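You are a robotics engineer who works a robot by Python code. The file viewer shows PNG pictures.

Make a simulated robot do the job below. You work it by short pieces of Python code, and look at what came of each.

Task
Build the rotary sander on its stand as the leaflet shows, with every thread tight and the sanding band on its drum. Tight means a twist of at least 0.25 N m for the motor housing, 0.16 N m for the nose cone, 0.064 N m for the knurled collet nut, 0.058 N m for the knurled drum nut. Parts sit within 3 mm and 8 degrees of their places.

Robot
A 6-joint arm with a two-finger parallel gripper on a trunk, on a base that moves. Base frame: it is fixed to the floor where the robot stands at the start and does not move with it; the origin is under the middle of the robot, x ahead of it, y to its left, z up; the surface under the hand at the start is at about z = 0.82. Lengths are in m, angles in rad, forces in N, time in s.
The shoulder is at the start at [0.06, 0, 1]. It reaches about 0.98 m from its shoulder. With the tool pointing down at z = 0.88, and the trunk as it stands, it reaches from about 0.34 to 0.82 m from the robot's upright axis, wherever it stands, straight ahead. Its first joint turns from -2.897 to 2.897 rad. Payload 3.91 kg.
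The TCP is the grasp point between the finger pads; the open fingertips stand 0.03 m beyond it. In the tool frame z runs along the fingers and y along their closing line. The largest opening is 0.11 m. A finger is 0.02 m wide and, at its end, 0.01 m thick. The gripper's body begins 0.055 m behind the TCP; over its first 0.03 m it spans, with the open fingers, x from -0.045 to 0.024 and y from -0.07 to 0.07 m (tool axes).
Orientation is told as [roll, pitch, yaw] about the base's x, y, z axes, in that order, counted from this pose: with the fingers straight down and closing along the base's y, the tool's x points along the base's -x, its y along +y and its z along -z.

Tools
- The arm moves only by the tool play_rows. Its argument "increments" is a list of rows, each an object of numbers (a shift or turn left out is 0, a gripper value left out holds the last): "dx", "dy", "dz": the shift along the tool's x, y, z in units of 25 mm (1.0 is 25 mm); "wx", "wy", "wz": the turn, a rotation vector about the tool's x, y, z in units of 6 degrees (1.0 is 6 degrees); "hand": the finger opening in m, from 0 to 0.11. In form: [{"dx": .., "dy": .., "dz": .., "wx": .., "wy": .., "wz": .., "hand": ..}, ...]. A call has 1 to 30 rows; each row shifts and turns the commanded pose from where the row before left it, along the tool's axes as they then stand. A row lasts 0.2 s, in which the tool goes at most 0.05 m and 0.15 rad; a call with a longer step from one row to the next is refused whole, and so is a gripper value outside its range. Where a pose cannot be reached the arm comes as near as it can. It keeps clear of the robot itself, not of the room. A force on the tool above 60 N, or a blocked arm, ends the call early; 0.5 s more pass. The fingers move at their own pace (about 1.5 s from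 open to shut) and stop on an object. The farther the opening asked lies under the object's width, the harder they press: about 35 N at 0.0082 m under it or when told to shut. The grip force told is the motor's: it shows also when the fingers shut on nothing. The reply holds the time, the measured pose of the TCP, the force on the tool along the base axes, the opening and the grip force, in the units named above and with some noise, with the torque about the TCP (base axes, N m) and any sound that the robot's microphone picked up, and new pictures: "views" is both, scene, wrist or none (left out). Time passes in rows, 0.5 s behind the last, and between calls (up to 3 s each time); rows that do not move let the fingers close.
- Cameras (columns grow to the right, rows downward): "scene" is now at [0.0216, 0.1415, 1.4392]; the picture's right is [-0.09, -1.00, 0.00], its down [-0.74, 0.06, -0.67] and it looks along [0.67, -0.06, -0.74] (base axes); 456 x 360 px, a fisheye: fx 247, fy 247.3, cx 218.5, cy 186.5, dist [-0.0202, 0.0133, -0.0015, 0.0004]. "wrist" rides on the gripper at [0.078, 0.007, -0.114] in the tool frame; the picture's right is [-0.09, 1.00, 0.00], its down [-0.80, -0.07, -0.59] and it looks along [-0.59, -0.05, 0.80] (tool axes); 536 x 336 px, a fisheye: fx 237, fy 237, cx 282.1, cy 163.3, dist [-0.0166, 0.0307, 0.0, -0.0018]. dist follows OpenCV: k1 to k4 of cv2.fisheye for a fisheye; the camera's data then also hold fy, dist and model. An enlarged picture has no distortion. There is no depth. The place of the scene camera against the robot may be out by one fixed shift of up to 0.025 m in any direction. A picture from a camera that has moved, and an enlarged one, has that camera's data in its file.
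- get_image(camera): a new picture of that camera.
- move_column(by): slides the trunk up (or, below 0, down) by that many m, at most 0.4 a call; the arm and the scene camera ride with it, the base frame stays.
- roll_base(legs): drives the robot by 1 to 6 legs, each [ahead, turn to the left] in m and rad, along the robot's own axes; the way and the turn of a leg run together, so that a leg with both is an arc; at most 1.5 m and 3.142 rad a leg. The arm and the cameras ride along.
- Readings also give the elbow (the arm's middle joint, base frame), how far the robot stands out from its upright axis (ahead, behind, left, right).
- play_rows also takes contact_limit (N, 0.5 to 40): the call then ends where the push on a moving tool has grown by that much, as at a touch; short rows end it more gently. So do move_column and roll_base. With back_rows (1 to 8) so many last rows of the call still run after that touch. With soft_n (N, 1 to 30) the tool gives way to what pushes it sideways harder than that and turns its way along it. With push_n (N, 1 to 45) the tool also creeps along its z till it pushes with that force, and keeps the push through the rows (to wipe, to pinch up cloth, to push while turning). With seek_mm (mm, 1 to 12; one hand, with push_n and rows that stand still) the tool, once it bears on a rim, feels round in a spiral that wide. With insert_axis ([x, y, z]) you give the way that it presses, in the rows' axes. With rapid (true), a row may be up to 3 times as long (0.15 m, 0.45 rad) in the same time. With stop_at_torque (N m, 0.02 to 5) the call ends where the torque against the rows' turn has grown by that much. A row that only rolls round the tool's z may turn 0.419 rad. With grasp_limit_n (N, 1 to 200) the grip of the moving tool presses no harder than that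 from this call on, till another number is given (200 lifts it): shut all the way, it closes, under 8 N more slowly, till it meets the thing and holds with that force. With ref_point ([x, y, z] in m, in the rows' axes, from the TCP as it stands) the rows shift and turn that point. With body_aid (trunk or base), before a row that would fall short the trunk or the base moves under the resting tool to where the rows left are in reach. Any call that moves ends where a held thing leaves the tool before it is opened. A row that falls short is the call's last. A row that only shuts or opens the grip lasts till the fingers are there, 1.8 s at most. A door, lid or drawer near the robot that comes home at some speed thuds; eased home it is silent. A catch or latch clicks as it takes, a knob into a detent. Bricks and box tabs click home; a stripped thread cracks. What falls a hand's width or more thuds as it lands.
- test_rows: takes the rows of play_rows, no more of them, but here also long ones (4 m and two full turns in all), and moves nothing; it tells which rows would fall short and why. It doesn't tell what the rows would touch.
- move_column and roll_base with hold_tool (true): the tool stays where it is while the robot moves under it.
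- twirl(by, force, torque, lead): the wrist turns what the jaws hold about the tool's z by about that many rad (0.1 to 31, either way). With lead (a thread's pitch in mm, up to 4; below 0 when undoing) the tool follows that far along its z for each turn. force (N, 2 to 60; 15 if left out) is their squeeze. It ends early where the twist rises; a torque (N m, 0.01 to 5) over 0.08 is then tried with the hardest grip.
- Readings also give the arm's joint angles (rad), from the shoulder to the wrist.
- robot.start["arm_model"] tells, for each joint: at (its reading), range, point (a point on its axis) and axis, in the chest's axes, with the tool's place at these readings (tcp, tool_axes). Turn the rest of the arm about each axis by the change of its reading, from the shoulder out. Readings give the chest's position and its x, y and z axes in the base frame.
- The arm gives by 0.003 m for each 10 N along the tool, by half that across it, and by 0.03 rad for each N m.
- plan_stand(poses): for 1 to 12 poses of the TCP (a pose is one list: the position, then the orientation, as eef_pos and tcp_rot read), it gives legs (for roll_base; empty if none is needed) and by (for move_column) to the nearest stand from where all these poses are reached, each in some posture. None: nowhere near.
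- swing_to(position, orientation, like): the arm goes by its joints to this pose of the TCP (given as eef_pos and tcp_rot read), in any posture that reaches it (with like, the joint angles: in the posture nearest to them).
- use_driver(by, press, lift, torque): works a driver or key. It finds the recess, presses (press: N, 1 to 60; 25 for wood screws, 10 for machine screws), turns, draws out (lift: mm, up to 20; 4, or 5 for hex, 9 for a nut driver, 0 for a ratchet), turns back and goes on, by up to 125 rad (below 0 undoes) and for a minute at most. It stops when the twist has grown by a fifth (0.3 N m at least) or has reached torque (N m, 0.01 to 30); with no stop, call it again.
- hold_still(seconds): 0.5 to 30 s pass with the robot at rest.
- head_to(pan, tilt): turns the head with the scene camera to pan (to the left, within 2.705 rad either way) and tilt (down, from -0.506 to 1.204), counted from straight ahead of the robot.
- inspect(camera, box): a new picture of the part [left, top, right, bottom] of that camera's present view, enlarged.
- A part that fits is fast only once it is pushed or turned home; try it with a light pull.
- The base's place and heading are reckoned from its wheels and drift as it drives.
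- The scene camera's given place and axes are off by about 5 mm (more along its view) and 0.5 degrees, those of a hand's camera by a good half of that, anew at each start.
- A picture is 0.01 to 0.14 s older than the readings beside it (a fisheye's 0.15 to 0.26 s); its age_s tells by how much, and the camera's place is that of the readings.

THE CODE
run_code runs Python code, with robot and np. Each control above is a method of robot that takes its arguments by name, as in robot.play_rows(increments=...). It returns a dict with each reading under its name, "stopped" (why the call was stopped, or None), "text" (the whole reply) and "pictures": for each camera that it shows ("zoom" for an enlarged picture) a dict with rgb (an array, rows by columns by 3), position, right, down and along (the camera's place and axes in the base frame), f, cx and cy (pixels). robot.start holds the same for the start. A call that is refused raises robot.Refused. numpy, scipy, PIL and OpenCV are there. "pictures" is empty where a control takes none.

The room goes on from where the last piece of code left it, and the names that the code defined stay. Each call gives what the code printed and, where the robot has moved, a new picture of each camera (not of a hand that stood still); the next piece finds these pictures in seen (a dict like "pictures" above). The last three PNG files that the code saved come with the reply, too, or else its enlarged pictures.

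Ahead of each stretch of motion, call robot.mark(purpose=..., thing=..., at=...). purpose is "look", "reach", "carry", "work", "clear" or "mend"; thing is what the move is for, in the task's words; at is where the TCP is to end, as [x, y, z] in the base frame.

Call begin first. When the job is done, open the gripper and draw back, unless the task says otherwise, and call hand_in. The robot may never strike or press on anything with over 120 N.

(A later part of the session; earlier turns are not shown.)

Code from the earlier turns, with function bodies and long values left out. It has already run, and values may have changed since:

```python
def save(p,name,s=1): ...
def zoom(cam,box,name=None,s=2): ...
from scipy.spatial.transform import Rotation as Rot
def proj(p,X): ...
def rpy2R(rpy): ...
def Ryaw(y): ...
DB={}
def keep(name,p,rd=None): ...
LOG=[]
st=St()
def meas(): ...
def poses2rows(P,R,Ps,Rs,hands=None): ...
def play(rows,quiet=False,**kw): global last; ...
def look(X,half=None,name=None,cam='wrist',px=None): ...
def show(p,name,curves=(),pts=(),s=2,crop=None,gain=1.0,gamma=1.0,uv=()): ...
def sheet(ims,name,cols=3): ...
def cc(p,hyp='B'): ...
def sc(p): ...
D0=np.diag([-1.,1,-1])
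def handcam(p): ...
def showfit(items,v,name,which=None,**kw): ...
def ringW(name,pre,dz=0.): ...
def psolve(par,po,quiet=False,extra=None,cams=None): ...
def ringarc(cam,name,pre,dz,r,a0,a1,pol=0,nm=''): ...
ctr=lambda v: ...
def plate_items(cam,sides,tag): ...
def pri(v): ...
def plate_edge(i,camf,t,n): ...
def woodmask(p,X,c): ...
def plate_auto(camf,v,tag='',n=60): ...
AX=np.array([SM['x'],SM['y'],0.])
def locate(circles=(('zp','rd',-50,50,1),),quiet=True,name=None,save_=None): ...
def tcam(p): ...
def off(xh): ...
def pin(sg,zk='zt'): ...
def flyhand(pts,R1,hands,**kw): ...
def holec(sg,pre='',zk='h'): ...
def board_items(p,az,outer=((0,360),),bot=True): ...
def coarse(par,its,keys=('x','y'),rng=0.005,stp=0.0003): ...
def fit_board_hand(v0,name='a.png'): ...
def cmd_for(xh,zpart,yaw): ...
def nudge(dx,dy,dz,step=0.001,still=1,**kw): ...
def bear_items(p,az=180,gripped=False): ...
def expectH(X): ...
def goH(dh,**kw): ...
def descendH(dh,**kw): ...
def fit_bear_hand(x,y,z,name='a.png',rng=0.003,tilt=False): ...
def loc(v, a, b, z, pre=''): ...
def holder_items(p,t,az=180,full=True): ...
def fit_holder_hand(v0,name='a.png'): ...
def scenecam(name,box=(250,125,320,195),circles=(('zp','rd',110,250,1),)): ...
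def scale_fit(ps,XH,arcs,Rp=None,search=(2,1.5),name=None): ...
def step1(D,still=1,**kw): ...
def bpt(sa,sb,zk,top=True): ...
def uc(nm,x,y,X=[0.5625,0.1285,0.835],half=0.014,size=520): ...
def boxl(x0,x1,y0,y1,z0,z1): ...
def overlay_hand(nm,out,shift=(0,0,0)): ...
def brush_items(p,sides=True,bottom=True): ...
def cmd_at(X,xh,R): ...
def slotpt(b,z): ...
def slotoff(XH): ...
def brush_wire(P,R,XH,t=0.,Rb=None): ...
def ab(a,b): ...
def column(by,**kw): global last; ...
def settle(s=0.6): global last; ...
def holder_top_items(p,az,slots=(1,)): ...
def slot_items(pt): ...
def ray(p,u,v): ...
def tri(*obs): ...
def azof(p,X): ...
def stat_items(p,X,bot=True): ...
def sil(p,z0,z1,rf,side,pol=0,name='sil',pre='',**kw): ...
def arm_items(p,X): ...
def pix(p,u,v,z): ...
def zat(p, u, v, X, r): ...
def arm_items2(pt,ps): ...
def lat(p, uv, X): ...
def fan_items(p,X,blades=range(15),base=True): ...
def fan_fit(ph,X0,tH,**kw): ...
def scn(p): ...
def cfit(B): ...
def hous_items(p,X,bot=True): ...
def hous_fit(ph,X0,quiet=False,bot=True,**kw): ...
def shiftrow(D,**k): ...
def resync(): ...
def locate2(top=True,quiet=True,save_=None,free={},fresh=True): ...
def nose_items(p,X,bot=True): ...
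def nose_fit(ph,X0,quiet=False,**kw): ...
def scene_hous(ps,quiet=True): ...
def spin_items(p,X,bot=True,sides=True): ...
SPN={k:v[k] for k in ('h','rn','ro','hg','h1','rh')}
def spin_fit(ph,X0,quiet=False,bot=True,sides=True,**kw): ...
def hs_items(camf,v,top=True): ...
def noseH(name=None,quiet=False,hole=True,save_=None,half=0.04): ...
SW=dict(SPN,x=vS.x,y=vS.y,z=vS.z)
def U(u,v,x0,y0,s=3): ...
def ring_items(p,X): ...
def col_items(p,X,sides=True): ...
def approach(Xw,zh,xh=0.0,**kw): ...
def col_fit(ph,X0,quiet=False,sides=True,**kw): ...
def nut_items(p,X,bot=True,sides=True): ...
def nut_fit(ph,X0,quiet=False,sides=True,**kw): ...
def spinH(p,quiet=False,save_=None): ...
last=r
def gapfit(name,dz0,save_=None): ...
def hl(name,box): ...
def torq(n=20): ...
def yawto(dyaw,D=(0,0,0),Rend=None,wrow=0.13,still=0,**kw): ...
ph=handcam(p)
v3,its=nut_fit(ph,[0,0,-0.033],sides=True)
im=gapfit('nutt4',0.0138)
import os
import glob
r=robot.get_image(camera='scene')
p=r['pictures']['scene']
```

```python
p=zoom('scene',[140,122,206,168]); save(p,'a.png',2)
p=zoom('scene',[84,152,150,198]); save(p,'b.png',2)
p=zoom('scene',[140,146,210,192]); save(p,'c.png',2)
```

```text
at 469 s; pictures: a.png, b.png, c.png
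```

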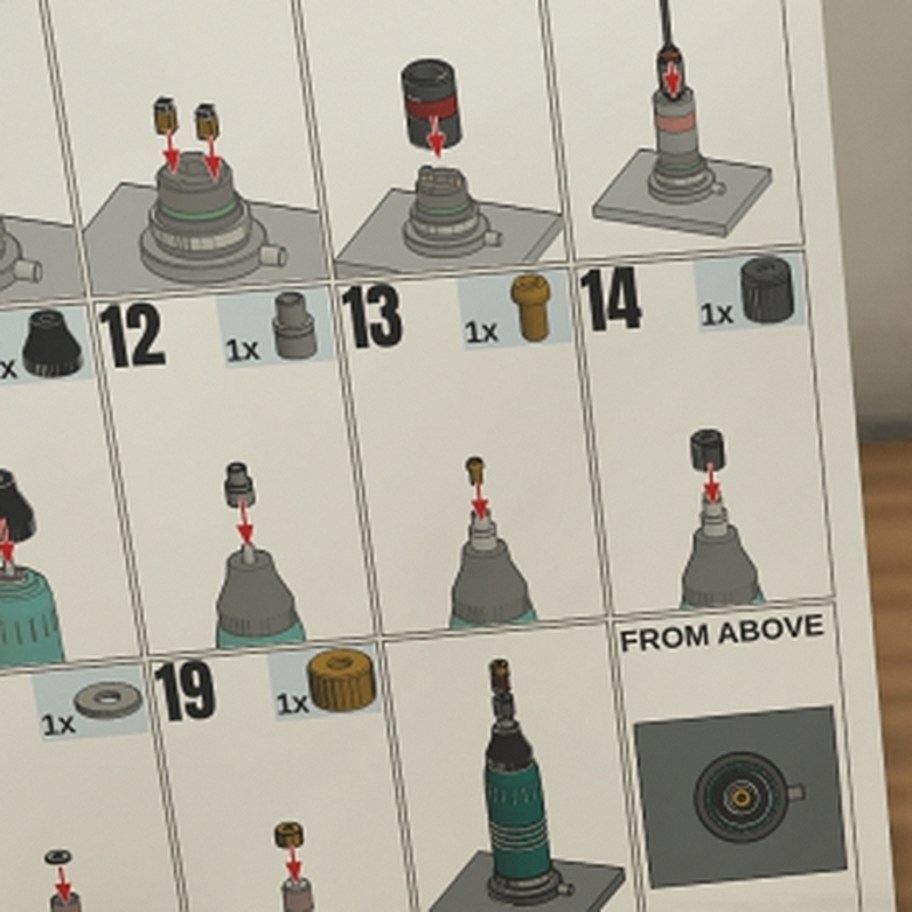

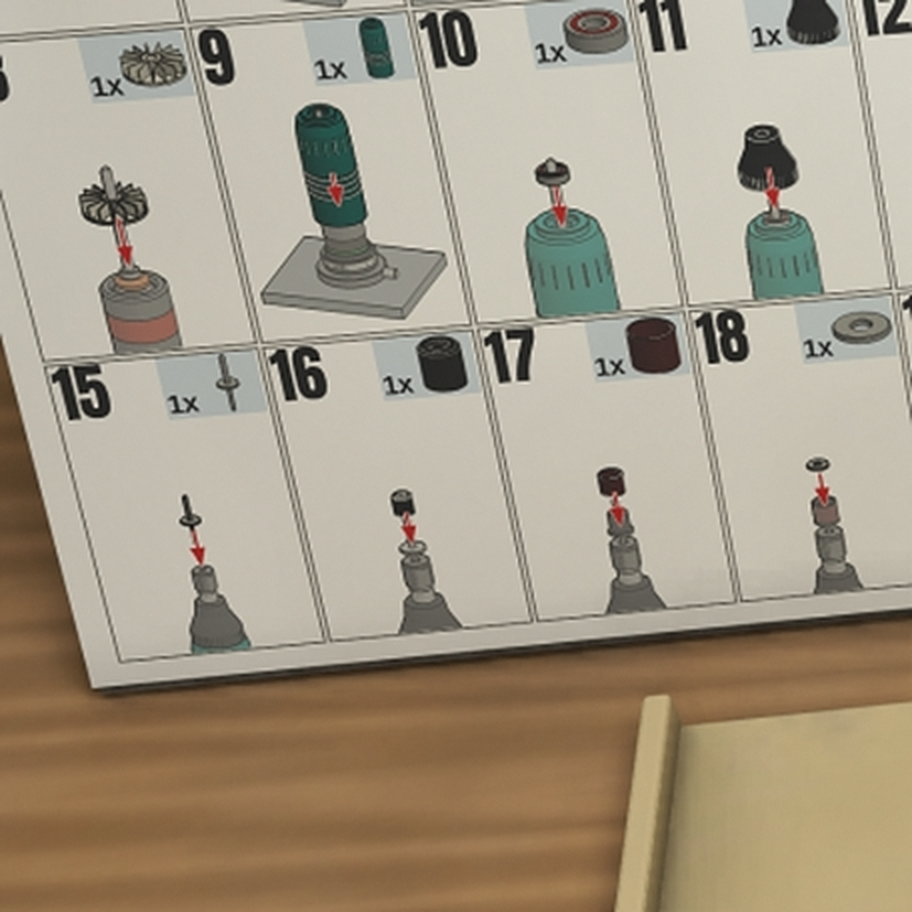

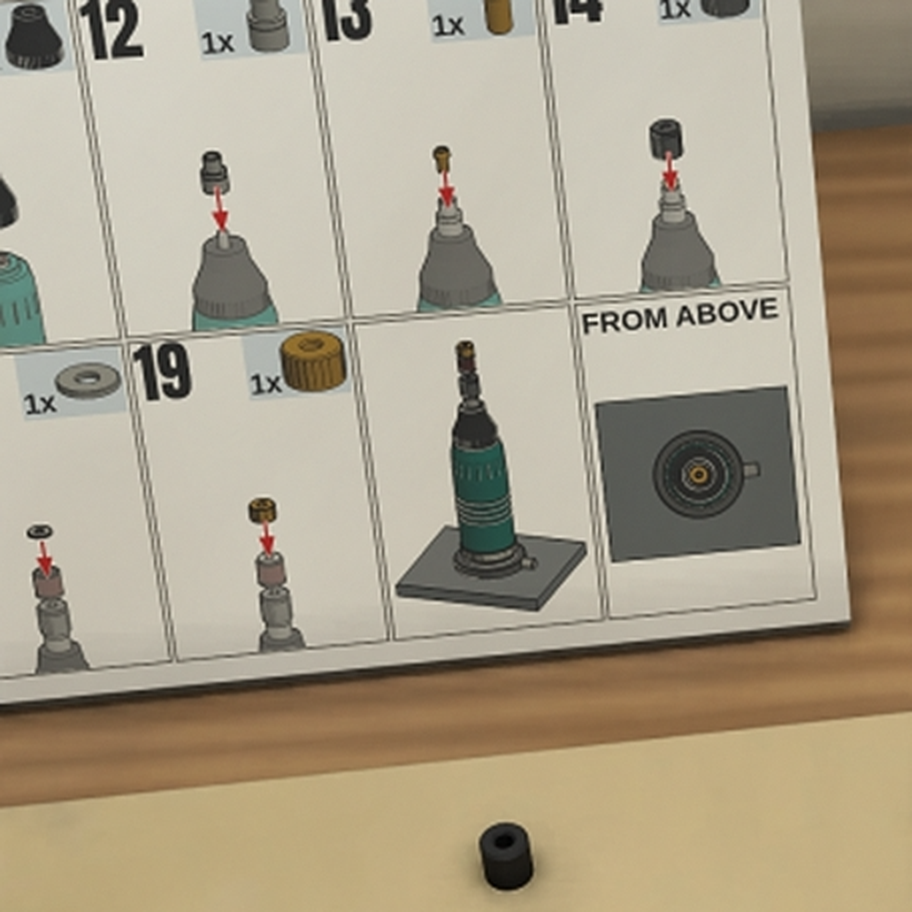

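```python
for i,t in enumerate(LOG):
    if 'roll' in t or 'twist' in t or 'sound' in t or 'snap' in t: print(i,len(LOG),t[:700].replace('\n',' | '),'\n')
for t in LOG[-6:]: print(t[:500].replace('\n',' | '),'\n')
```

```text
93 133 time: 272.2 | eef_pos: [0.8571, -0.0364, 0.9652] | tcp_rot: [-0.004, -0.005, -1.863] | wrist_force: [-0.5, -0.7, -0.2] | mean force: [0.06, -0.21, 0.05] | ft_torque: [0.06, -0.02, -0.04] | finger_gap: 0.0689 | grip_force: 0.0 | joint angles: [0.269, 0.656, 0.0, 1.356, -0.002, 1.133, 1.936] | elbow: [0.5077, -0.0593, 1.2942] | trunk travel left (down, up): [-0.425, 0.185] | robot x, y, heading: [0.1775, -0.1023, 0.343] | stands out: [0.739, 0.26, 0.263, 0.263] | chest position: [0.177, -0.0998, 1.0003] | chest axes: [[0.9426, 0.3338, -0.0002], [-0.3338, 0.9426, 0.0], [0.0002, 0.0001, 1.0]] | head pan, tilt: [-0.087, 0.831] | fingers rolled: 9.669 | strokes: 5 | stopped: the twist at the wrist rose to the torque asked for 

108 133 time: 358.6 | eef_pos: [0.8566, -0.0369, 1.0012] | tcp_rot: [0.005, -0.011, -1.581] | wrist_force: [0.1, -0.3, -0.7] | mean force: [-0.11, -0.11, 0.09] | ft_torque: [0.01, 0.01, -0.02] | finger_gap: 0.0615 | grip_force: 0.0 | joint angles: [0.267, 0.621, 0.0, 1.314, -0.01, 1.203, 1.66] | elbow: [0.4942, -0.0611, 1.304] | trunk travel left (down, up): [-0.425, 0.185] | robot x, y, heading: [0.1775, -0.1023, 0.343] | stands out: [0.722, 0.26, 0.263, 0.263] | chest position: [0.177, -0.0998, 1.0003] | chest axes: [[0.9426, 0.3338, -0.0002], [-0.3338, 0.9426, 0.0], [0.0002, 0.0001, 1.0]] | head pan, tilt: [-0.087, 0.831] | fingers rolled: 8.57 | strokes: 5 | stopped: the twist at the wrist rose to the torque asked for 

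113 133 time: 372.5 | eef_pos: [0.8535, -0.0339, 1.0391] | tcp_rot: [-0.002, 0.002, -0.699] | wrist_force: [0.6, -0.1, 0.9] | ft_torque: [-0.03, 0.01, 0.0] | finger_gap: 0.0131 | grip_force: 21.8 | joint angles: [0.265, 0.593, 0.0, 1.257, 0.002, 1.292, 0.773] | elbow: [0.489, -0.0587, 1.3113] | joints allow a turn about the tool's z of: [2.094, -3.665] | trunk travel left (down, up): [-0.425, 0.185] | robot x, y, heading: [0.1775, -0.1023, 0.343] | stands out: [0.72, 0.26, 0.263, 0.263] | chest position: [0.177, -0.0998, 1.0003] | chest axes: [[0.9426, 0.3338, -0.0001], [-0.3338, 0.9426, 0.0], [0.0001, 0.0, 1.0]] | head pan, tilt: [-0.087, 0.831] | heard: snap | stopped in row 11: the force on the tool changed by as much as was aske 

131 133 time: 465.6 | eef_pos: [0.8555, -0.0371, 1.0523] | tcp_rot: [-0.001, -0.021, -0.902] | wrist_force: [-0.1, 0.1, 0.2] | mean force: [-0.08, 0.06, 0.29] | ft_torque: [0.01, 0.03, -0.01] | finger_gap: 0.0263 | grip_force: 0.0 | joint angles: [0.264, 0.586, 0.0, 1.236, -0.019, 1.309, 0.984] | elbow: [0.4854, -0.0598, 1.3109] | trunk travel left (down, up): [-0.425, 0.185] | robot x, y, heading: [0.1775, -0.1023, 0.343] | stands out: [0.721, 0.26, 0.263, 0.263] | chest position: [0.177, -0.0998, 1.0003] | chest axes: [[0.9426, 0.3338, -0.0002], [-0.3338, 0.9426, 0.0], [0.0002, 0.0001, 1.0]] | head pan, tilt: [-0.087, 0.831] | fingers rolled: 13.998 | strokes: 6 

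time: 404.8 | eef_pos: [0.8544, -0.0396, 1.0726] | tcp_rot: [0.005, -0.006, 0.598] | wrist_force: [-0.1, -1.4, -0.6] | mean force: [0.13, 0.05, -0.44] | ft_torque: [0.03, -0.01, -0.02] | finger_gap: 0.0163 | grip_force: 13.5 | joint angles: [0.276, 0.579, 0.0, 1.19, 0.007, 1.37, -0.534] | elbow: [0.4868, -0.065, 1.3142] | joints allow a turn about the tool's z of: [3.491, -2.443] | trunk travel left (down, up): [-0.425, 0.185] | robot x, y, heading: [0.1776, -0.1023, 0.343] | stands out: [0.706, 0.26, 0.263, 0.263] | chest 

time: 406.9 | eef_pos: [0.8558, -0.0369, 1.0624] | tcp_rot: [0.005, -0.006, 0.598] | wrist_force: [-0.2, 0.6, -0.1] | mean force: [0.12, -0.02, -0.36] | ft_torque: [0.01, 0.03, 0.0] | finger_gap: 0.0163 | grip_force: 13.1 | joint angles: [0.272, 0.583, 0.0, 1.213, 0.007, 1.344, -0.531] | elbow: [0.4865, -0.0644, 1.3115] | joints allow a turn about the tool's z of: [3.491, -2.443] | trunk travel left (down, up): [-0.425, 0.185] | robot x, y, heading: [0.1775, -0.1023, 0.343] | stands out: [0.707, 0.26, 0.263, 0.263] | chest 

time: 409.6 | eef_pos: [0.8555, -0.0379, 1.0552] | tcp_rot: [-0.004, -0.001, 0.6] | wrist_force: [1.0, 0.1, 1.5] | mean force: [0.36, 0.05, 2.26] | ft_torque: [0.05, 0.02, 0.01] | finger_gap: 0.0163 | grip_force: 12.9 | joint angles: [0.271, 0.592, 0.0, 1.218, -0.002, 1.33, -0.529] | elbow: [0.4866, -0.063, 1.3097] | joints allow a turn about the tool's z of: [3.491, -2.443] | trunk travel left (down, up): [-0.425, 0.185] | robot x, y, heading: [0.1775, -0.1023, 0.343] | stands out: [0.708, 0.26, 0.263, 0.263] | chest posi 

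time: 413.4 | eef_pos: [0.8552, -0.0376, 1.0547] | tcp_rot: [0.002, 0.001, -2.611] | wrist_force: [0.0, 0.3, 1.2] | mean force: [0.43, 0.81, 2.73] | ft_torque: [0.05, 0.04, 0.0] | finger_gap: 0.0163 | grip_force: 13.5 | joint angles: [0.271, 0.592, 0.0, 1.22, 0.0, 1.33, 2.679] | elbow: [0.4866, -0.063, 1.3097] | joints allow a turn about the tool's z of: [0.349, -5.585] | trunk travel left (down, up): [-0.425, 0.185] | robot x, y, heading: [0.1775, -0.1023, 0.343] | stands out: [0.762, 0.26, 0.263, 0.263] | chest position: 

time: 465.6 | eef_pos: [0.8555, -0.0371, 1.0523] | tcp_rot: [-0.001, -0.021, -0.902] | wrist_force: [-0.1, 0.1, 0.2] | mean force: [-0.08, 0.06, 0.29] | ft_torque: [0.01, 0.03, -0.01] | finger_gap: 0.0263 | grip_force: 0.0 | joint angles: [0.264, 0.586, 0.0, 1.236, -0.019, 1.309, 0.984] | elbow: [0.4854, -0.0598, 1.3109] | trunk travel left (down, up): [-0.425, 0.185] | robot x, y, heading: [0.1775, -0.1023, 0.343] | stands out: [0.721, 0.26, 0.263, 0.263] | chest position: [0.177, -0.0998, 1.0003] | chest axes: [[0.9426,  

time: 468.5 | eef_pos: [0.8551, -0.0371, 1.0519] | tcp_rot: [-0.006, -0.003, 1.997] | wrist_force: [0.4, -0.8, -0.2] | mean force: [0.22, 0.04, -0.16] | ft_torque: [-0.01, 0.01, -0.01] | finger_gap: 0.0263 | grip_force: 0.0 | joint angles: [0.272, 0.59, 0.0, 1.229, 0.005, 1.319, -1.93] | elbow: [0.4852, -0.0638, 1.3094] | joints allow a turn about the tool's z of: [4.887, -1.047] | trunk travel left (down, up): [-0.425, 0.185] | robot x, y, heading: [0.1775, -0.1023, 0.343] | stands out: [0.718, 0.26, 0.263, 0.27] | chest
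at 469 s; pictures: none, as the robot has not moved
```

```python
robot.mark(purpose="work",thing="knurled collet nut",at=[0.8551,-0.0371,1.051])
rows=[{'hand':0.0}]+[{'dx':0.0}]*2+[{'wz':0.15/np.radians(6)}]+[{'wz':0.22/np.radians(6)}]*18+[{'wz':0.1/np.radians(6)}]+[{'dx':0.0}]*3
r=play(rows,push_n=10,stop_at_torque=0.09,grasp_limit_n=16)
print(r['text'])
p=look([AX[0],AX[1],1.022],0.02,'nutt5'); show(p,'a.png',gamma=0.7)
im=gapfit('nutt5',0.0135); im.save('b.png')
```

```text
t=475.1 P=[0.8555, -0.0382, 1.0469] rot=[0.006, 0.004, -2.21] F=[0.8, -0.1, 9.9] T=[0.02, -0.03, -0.01] gap=0.0159 grip=16.6 meanF=[0.7, 0.25, 10.17]
time: 475.1
eef_pos: [0.8555, -0.0382, 1.0469]
tcp_rot: [0.006, 0.004, -2.21]
wrist_force: [0.8, -0.1, 9.9]
mean force: [0.7, 0.25, 10.17]
ft_torque: [0.02, -0.03, -0.01]
finger_gap: 0.0159
grip_force: 16.6
joint angles: [0.271, 0.59, 0.0, 1.244, 0.0, 1.299, 2.279]
elbow: [0.4852, -0.0638, 1.3094]
joints allow a turn about the tool's z of: [0.698, -5.236]
trunk travel left (down, up): [-0.425, 0.185]
robot x, y, heading: [0.1775, -0.1023, 0.343]
stands out: [0.753, 0.26, 0.263, 0.263]
chest position: [0.1763, -0.0999, 1.0004]
chest axes: [[0.9426, 0.3338, 0.0006], [-0.3338, 0.9426, -0.0002], [-0.0006, 0.0, 1.0]]
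head pan, tilt: [-0.087, 0.831]
x=855.91(0.02)  y=-37.71(0.02)  d=13.33(0.04)
   sbot 20/20 m0.06 s0.22; hole 30/30 m-0.12 s0.16; far 18/18 m0.04 s0.19
nutt5 gap to shoulder 0.83
at 475 s; pictures: scene, wrist, a.png, b.png
```

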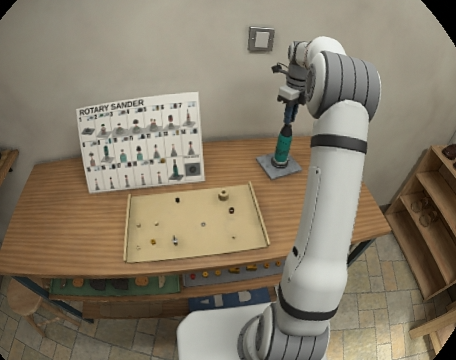

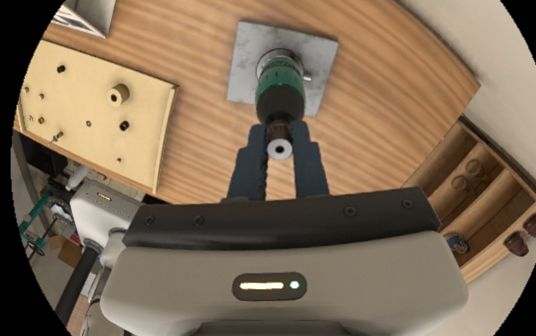

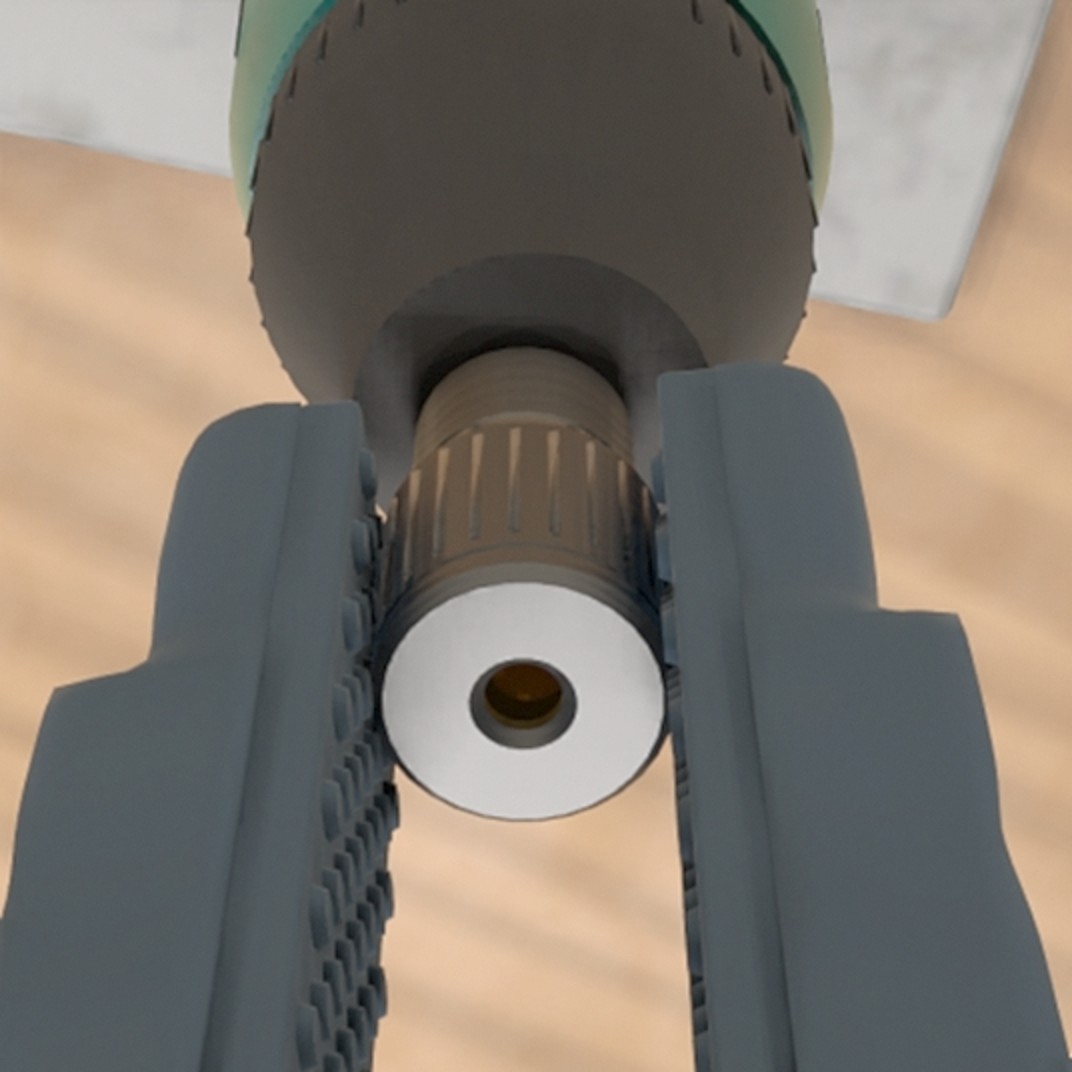

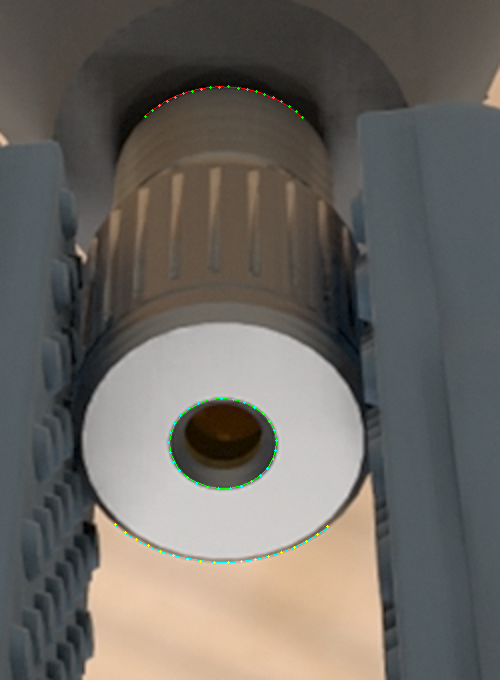

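```python
r=play([{'dz':-0.12},{'dz':-0.12},{'dx':0.0}])
r=robot.twirl(by=14,force=12,torque=0.10,lead=0.6); last=r; LOG.append(r['text']); print(r['text'])
resync(); st.R=rpy2R(last['tcp_rot'])
p=look([AX[0],AX[1],1.022],0.02,'nutt6'); show(p,'a.png',gamma=0.7)
im=gapfit('nutt6',0.013); im.save('b.png')
```

```text
t=476.5 P=[0.8543, -0.0373, 1.048] rot=[0.006, 0.004, -2.21] F=[0.8, -0.7, 0.1] T=[0.05, -0.1, -0.01] gap=0.0159 grip=16.1
time: 530.6
eef_pos: [0.8546, -0.0354, 1.0466]
tcp_rot: [0.019, -0.002, -0.509]
wrist_force: [0.1, -0.6, -0.6]
mean force: [0.16, -0.27, 0.13]
ft_torque: [-0.01, 0.02, 0.0]
finger_gap: 0.0263
grip_force: 0.0
joint angles: [0.274, 0.586, 0.0, 1.248, 0.014, 1.297, 0.571]
elbow: [0.4907, -0.0633, 1.3095]
trunk travel left (down, up): [-0.425, 0.185]
robot x, y, heading: [0.1775, -0.1023, 0.343]
stands out: [0.717, 0.26, 0.263, 0.263]
chest position: [0.1781, -0.1011, 0.9991]
chest axes: [[0.9426, 0.3338, -0.0002], [-0.3338, 0.9426, 0.0], [0.0002, 0.0001, 1.0]]
head pan, tilt: [-0.087, 0.831]
fingers rolled: 13.998
strokes: 6
x=854.80(0.02)  y=-35.07(0.02)  d=12.16(0.04)
   sbot 20/20 m-0.04 s0.19; hole 27/30 m-0.51 s0.42; far 18/18 m0.33 s0.20
nutt6 gap to shoulder -0.34
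at 531 s; pictures: scene, wrist, a.png, b.png
```

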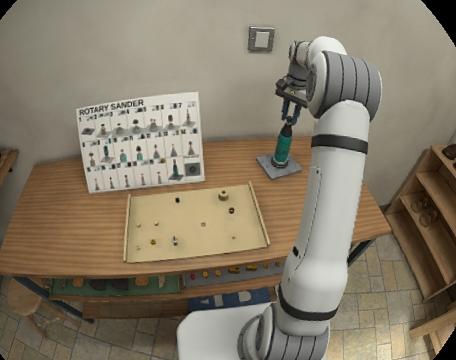

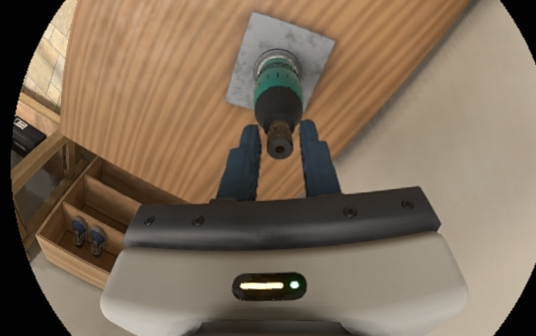

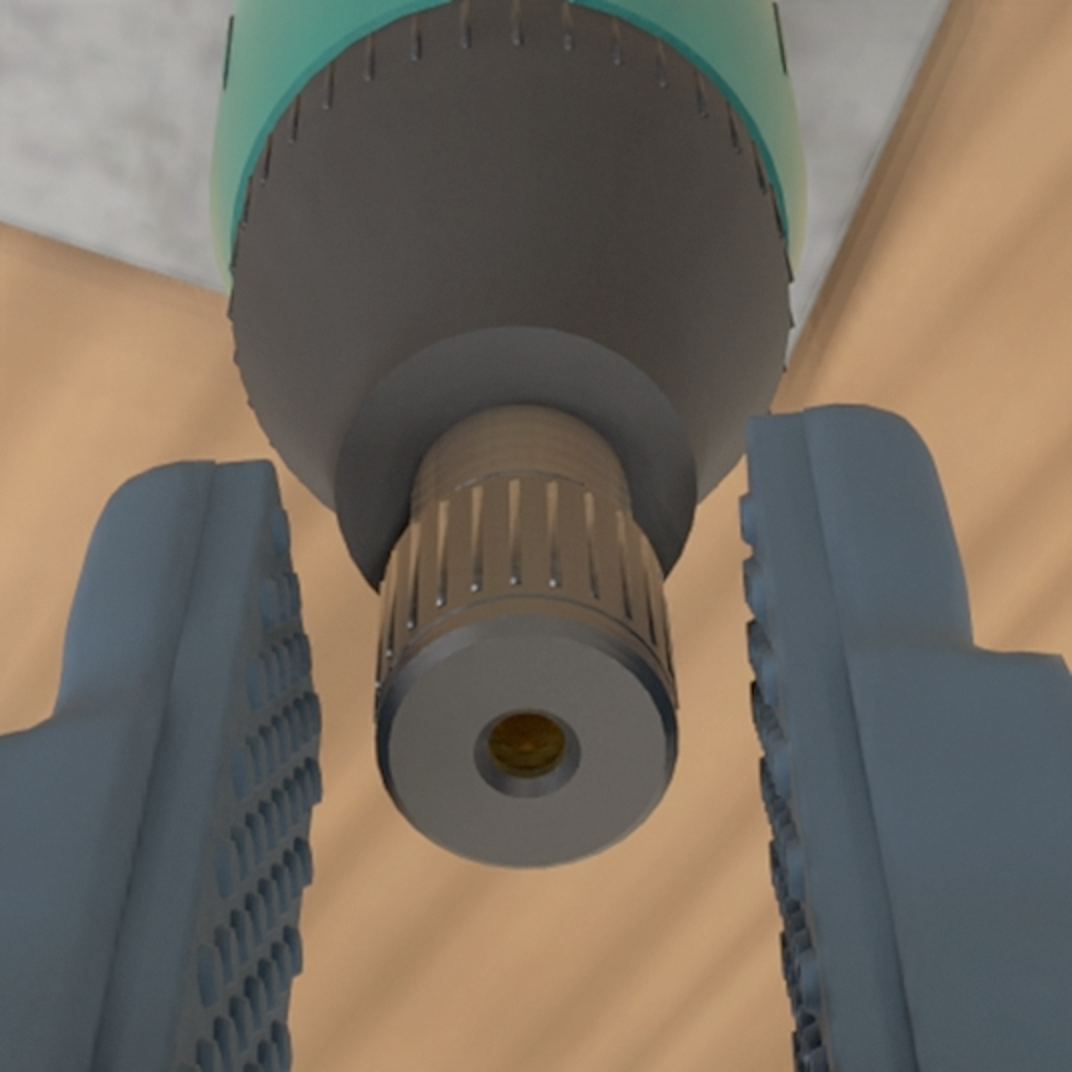

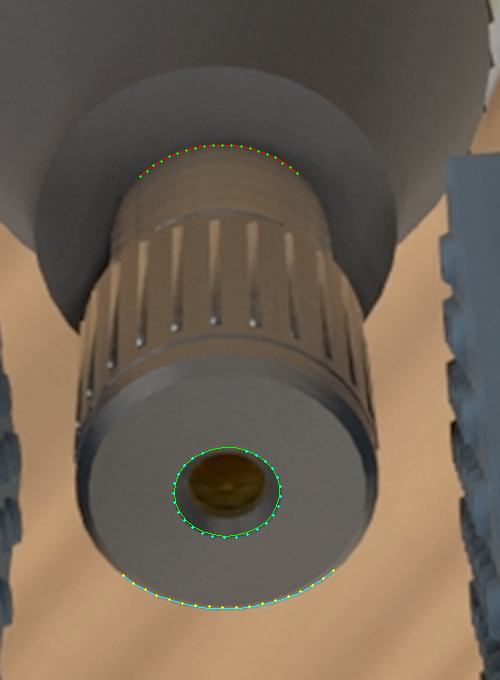

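```python
ims=[]
for nm in ['nutt1','nutt2','nutt4','nutt5','nutt6']:
    p=cc(DB[nm]); u,v=proj(p,np.array([AX[0],AX[1],1.017]))
    ims.append(show(p,None,crop=(u-70,v-100,u+70,v+40),s=3.5,gamma=0.6))
p=look([AX[0],AX[1],1.018],0.008,'nutt6z'); print(p['f'],DB['nutt6']['f'])
sheet(ims,'a.png',3)
r=robot.get_image(camera='scene')['pictures']['scene']; u,v=proj(r,np.array([AX[0],AX[1],1.02])); print(u,v)
ps=keep('s_k6',zoom('scene',[u-20,v-20,u+20,v+20])); show(ps,'b.png',gamma=0.6)
```

```text
1340.1 1343.8
295.35302465631764 122.91912140176287
at 531 s; pictures: a.png, b.png
```

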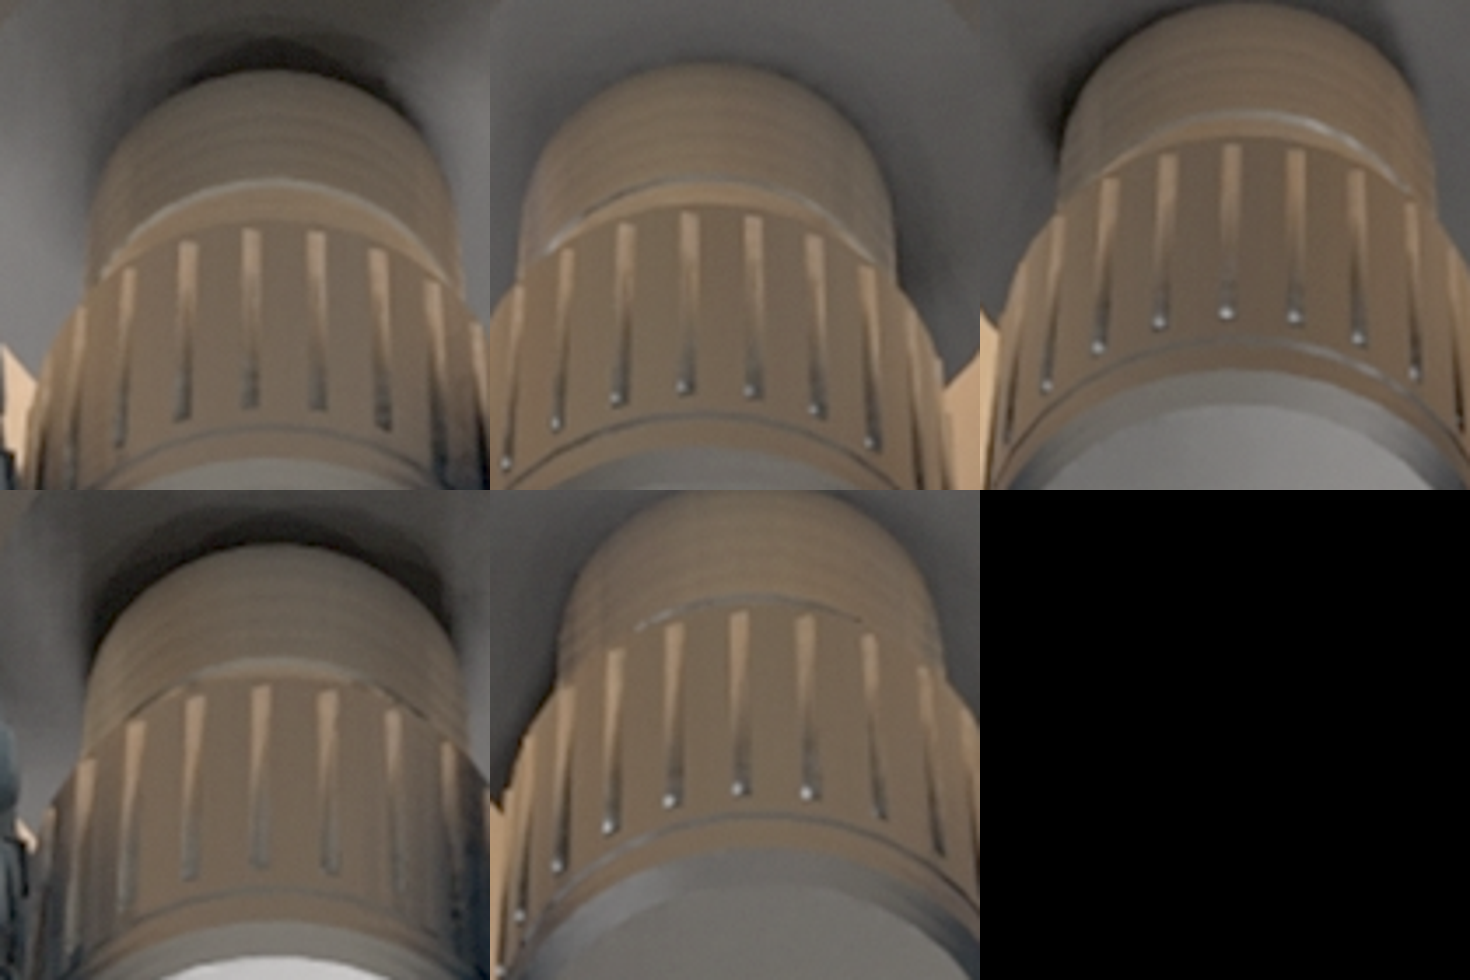

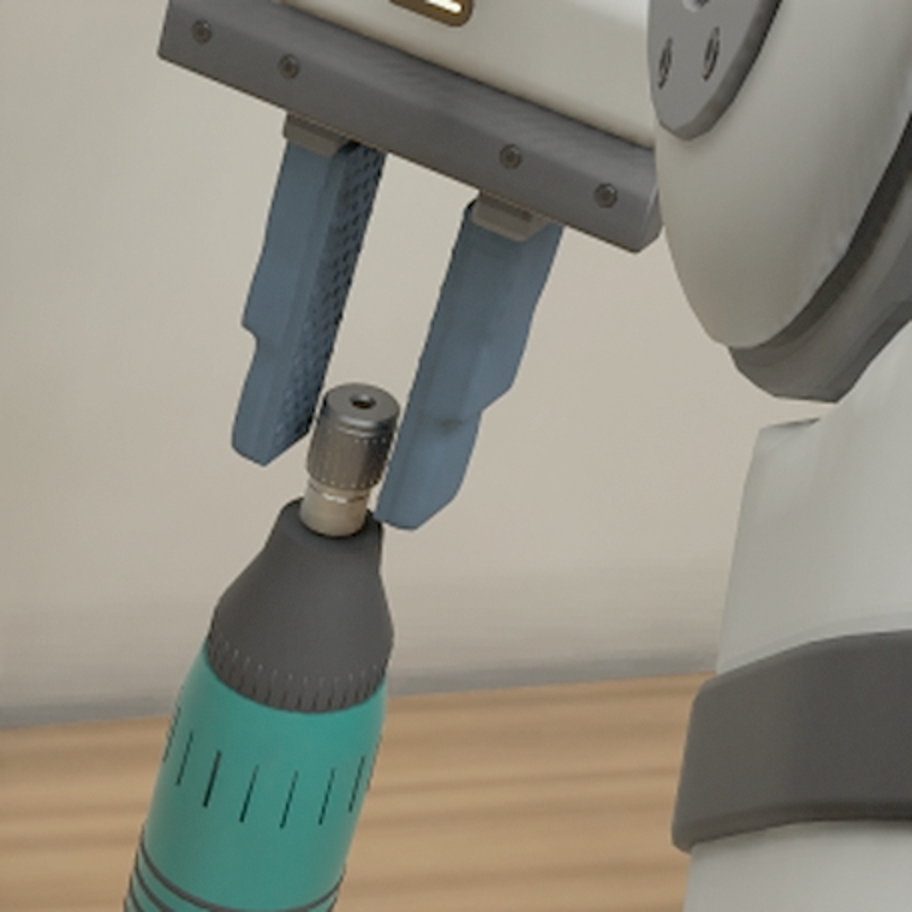

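```python
ims=[]
for nm in ['s_c4','s_k3','s_k4','s_k5','s_k6']:
    p=sc(DB[nm]); u,v=proj(p,np.array([AX[0],AX[1],1.018]))
    ims.append(show(p,None,crop=(u-40,v-55,u+40,v+45),s=6,gamma=0.6))
sheet(ims,'a.png',3)
show(cc(DB['spinrel']),'b.png',gamma=0.7); print(SPN,SW)
```

```text
{'h': np.float64(0.02069128959970389), 'rn': np.float64(0.0050143061771894815), 'ro': np.float64(0.00699977321236931), 'hg': np.float64(0.008659043641442515), 'h1': np.float64(0.01247664762036017), 'rh': np.float64(0.0032945354734541213)} {'h': np.float64(0.02069128959970389), 'rn': np.float64(0.0050143061771894815), 'ro': np.float64(0.00699977321236931), 'hg': np.float64(0.008659043641442515), 'h1': np.float64(0.01247664762036017), 'rh': np.float64(0.0032945354734541213), 'x': np.float64(0.8554973017367277), 'y': np.float64(-0.036818777682306486), 'z': np.float64(1.006192934654664)}
at 531 s; pictures: a.png, b.png
```

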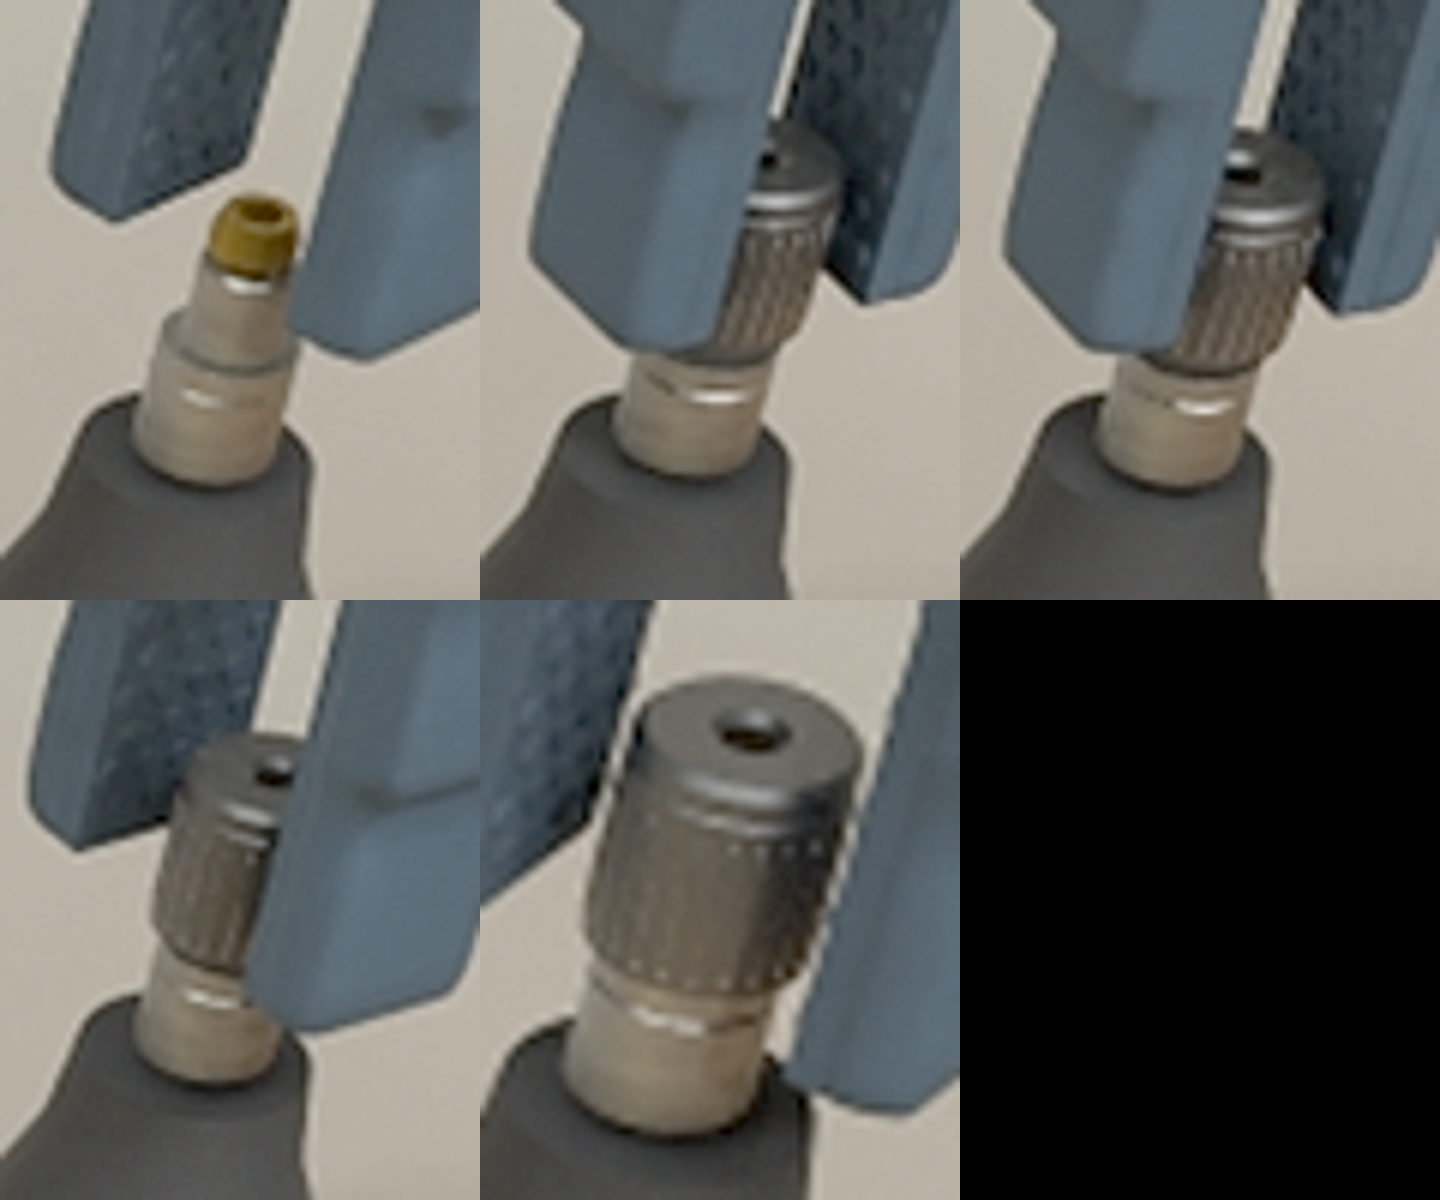

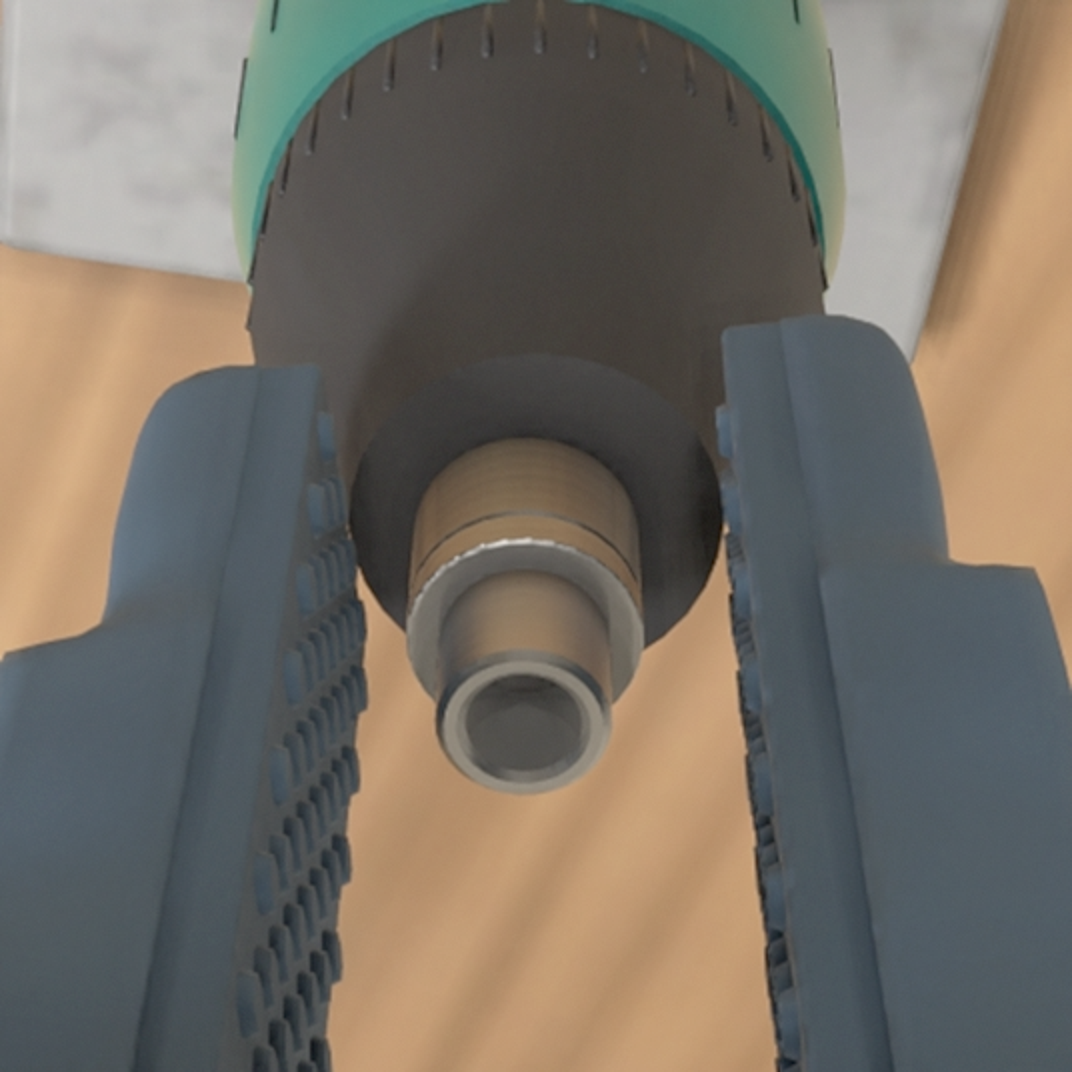

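```python
ph=handcam(DB['nutt6']); X0=expectH([AX[0],AX[1],1.0187]); print(X0*1000)
v,its=nut_fit(ph,X0,sides=True); showfit(its,v,'a.png')
v2=noseH(hole=False); 
Xn=st.tP+st.tR@np.array([v.x,v.y,v.z]); print('nut',Xn*1000, (Xn-[AX[0],AX[1],0])*1000)
print(meas()[0]*1000, st.P*1000)
```

```text
[  1.4741  -0.7957 -27.8929]
x=-0.33(0.02)  y=0.10(0.02)
   far 18/18 m-0.06 s0.17; groove 8/18 m0.45 s0.68; side 8/8 m-0.09 s0.18; side 3/8 m0.63 s0.30; bot 9/20 m-0.18 s0.49
true [ 856.59  -36.89 1047.53] -cmd [ 2.99 -3.09  0.93] [1.7 1.8 1.4] -meas [ 1.99 -1.49  0.93] [1.7 1.8 1.4] -A [-0.1  -0.09  0.44] [ 2.1 -0.8  3.3] n 225
ro=20.60(0.03)  x=0.41(0.09)  y=-1.43(0.02)  z=-79.96(0.22)
   top 39/40 m-0.02 s0.28; bot 42/42 m0.00 s0.15
by nose: true [ 855.27  -36.17 1047.47] -cmd [ 1.67 -2.37  0.87]
nut [ 855.3316  -35.4918 1019.5825] [  -0.4749    0.8856 1019.5825]
[ 854.6  -35.4 1046.6] [ 853.6  -33.8 1046.6]
at 531 s; pictures: a.png
```

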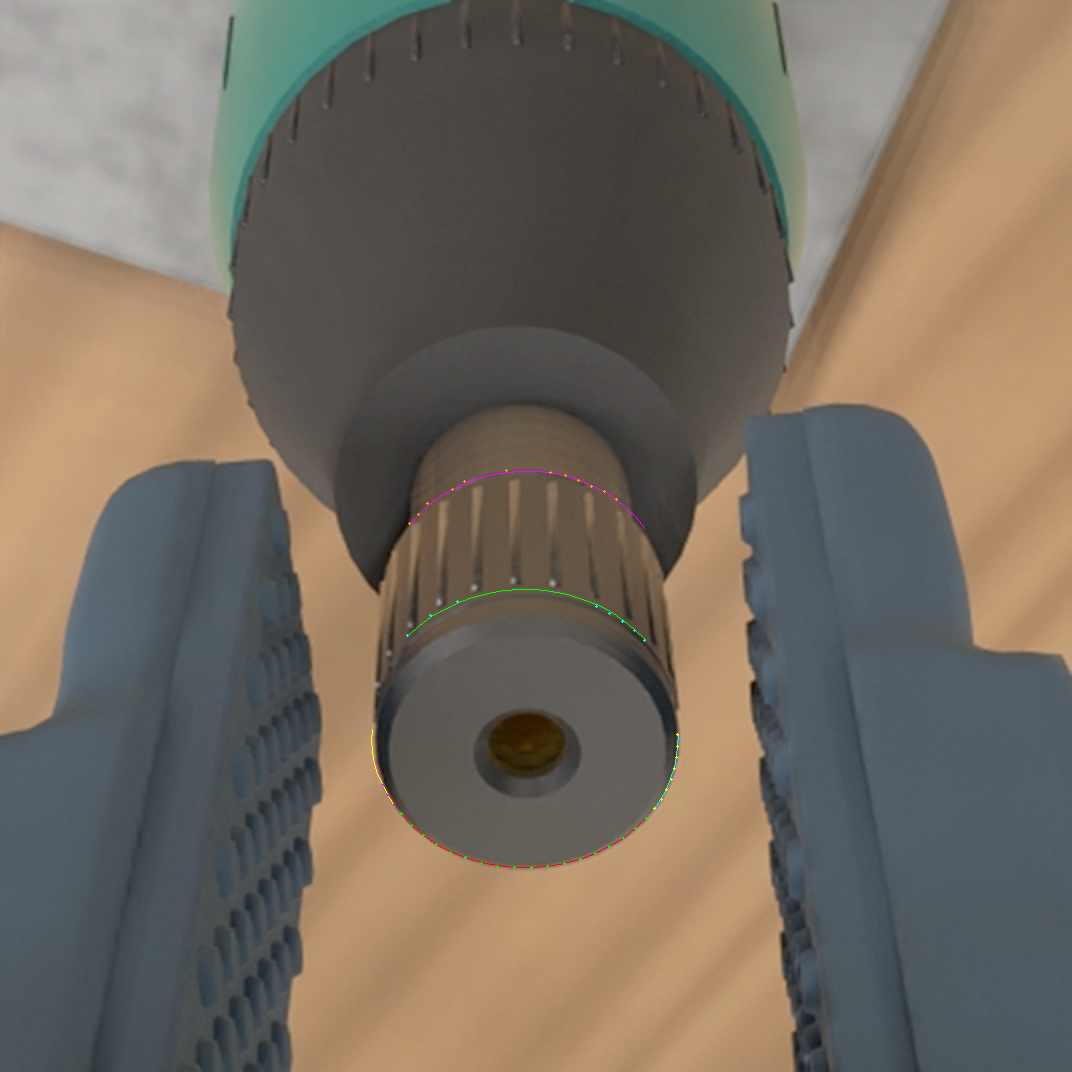

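```python
robot.mark(purpose="work",thing="knurled collet nut",at=[0.8551,-0.0368,1.047])
r=yawto(3.2,D=(0.0,-0.0003,0.002))
rows=[{'hand':0.0}]+[{'dx':0.0}]*3+[{'wz':0.12/np.radians(6)}]*23+[{'dx':0.0}]*3
r=play(rows,push_n=18,stop_at_torque=0.085,grasp_limit_n=26)
print(r['text'])
p=look([AX[0],AX[1],1.022],0.02,'nutt7'); show(p,'a.png',gamma=0.7)
im=gapfit('nutt7',0.0122); im.save('b.png')
```

```text
t=533.4 P=[0.856, -0.0365, 1.0491] rot=[-0.001, -0.006, 2.697] F=[0.3, -0.8, -0.5] T=[-0.01, 0.02, -0.03] gap=0.0263 grip=0.1
t=544.4 P=[0.8538, -0.0364, 1.0375] rot=[-0.003, -0.001, -0.066] F=[0.2, 0.6, 19.3] T=[0.01, -0.05, 0.01] gap=0.0163 grip=21.4 meanF=[0.16, -0.24, 18.19]
time: 544.4
eef_pos: [0.8538, -0.0364, 1.0375]
tcp_rot: [-0.003, -0.001, -0.066]
wrist_force: [0.2, 0.6, 19.3]
mean force: [0.16, -0.24, 18.19]
ft_torque: [0.01, -0.05, 0.01]
finger_gap: 0.0163
grip_force: 21.4
joint angles: [0.269, 0.6, 0.0, 1.255, -0.002, 1.285, 0.138]
elbow: [0.4905, -0.0621, 1.3121]
joints allow a turn about the tool's z of: [2.793, -3.142]
trunk travel left (down, up): [-0.425, 0.185]
robot x, y, heading: [0.1775, -0.1023, 0.343]
stands out: [0.707, 0.26, 0.263, 0.263]
chest position: [0.1763, -0.1013, 0.9999]
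chest axes: [[0.9426, 0.3338, 0.0013], [-0.3338, 0.9426, -0.0004], [-0.0013, -0.0001, 1.0]]
head pan, tilt: [-0.087, 0.831]
x=853.31(0.02)  y=-36.49(0.02)  d=11.99(0.04)
   sbot 20/20 m0.01 s0.08; hole 20/30 m-0.27 s0.62; far 18/18 m0.11 s0.38
nutt7 gap to shoulder -0.51
at 544 s; pictures: scene, wrist, a.png, b.png
```

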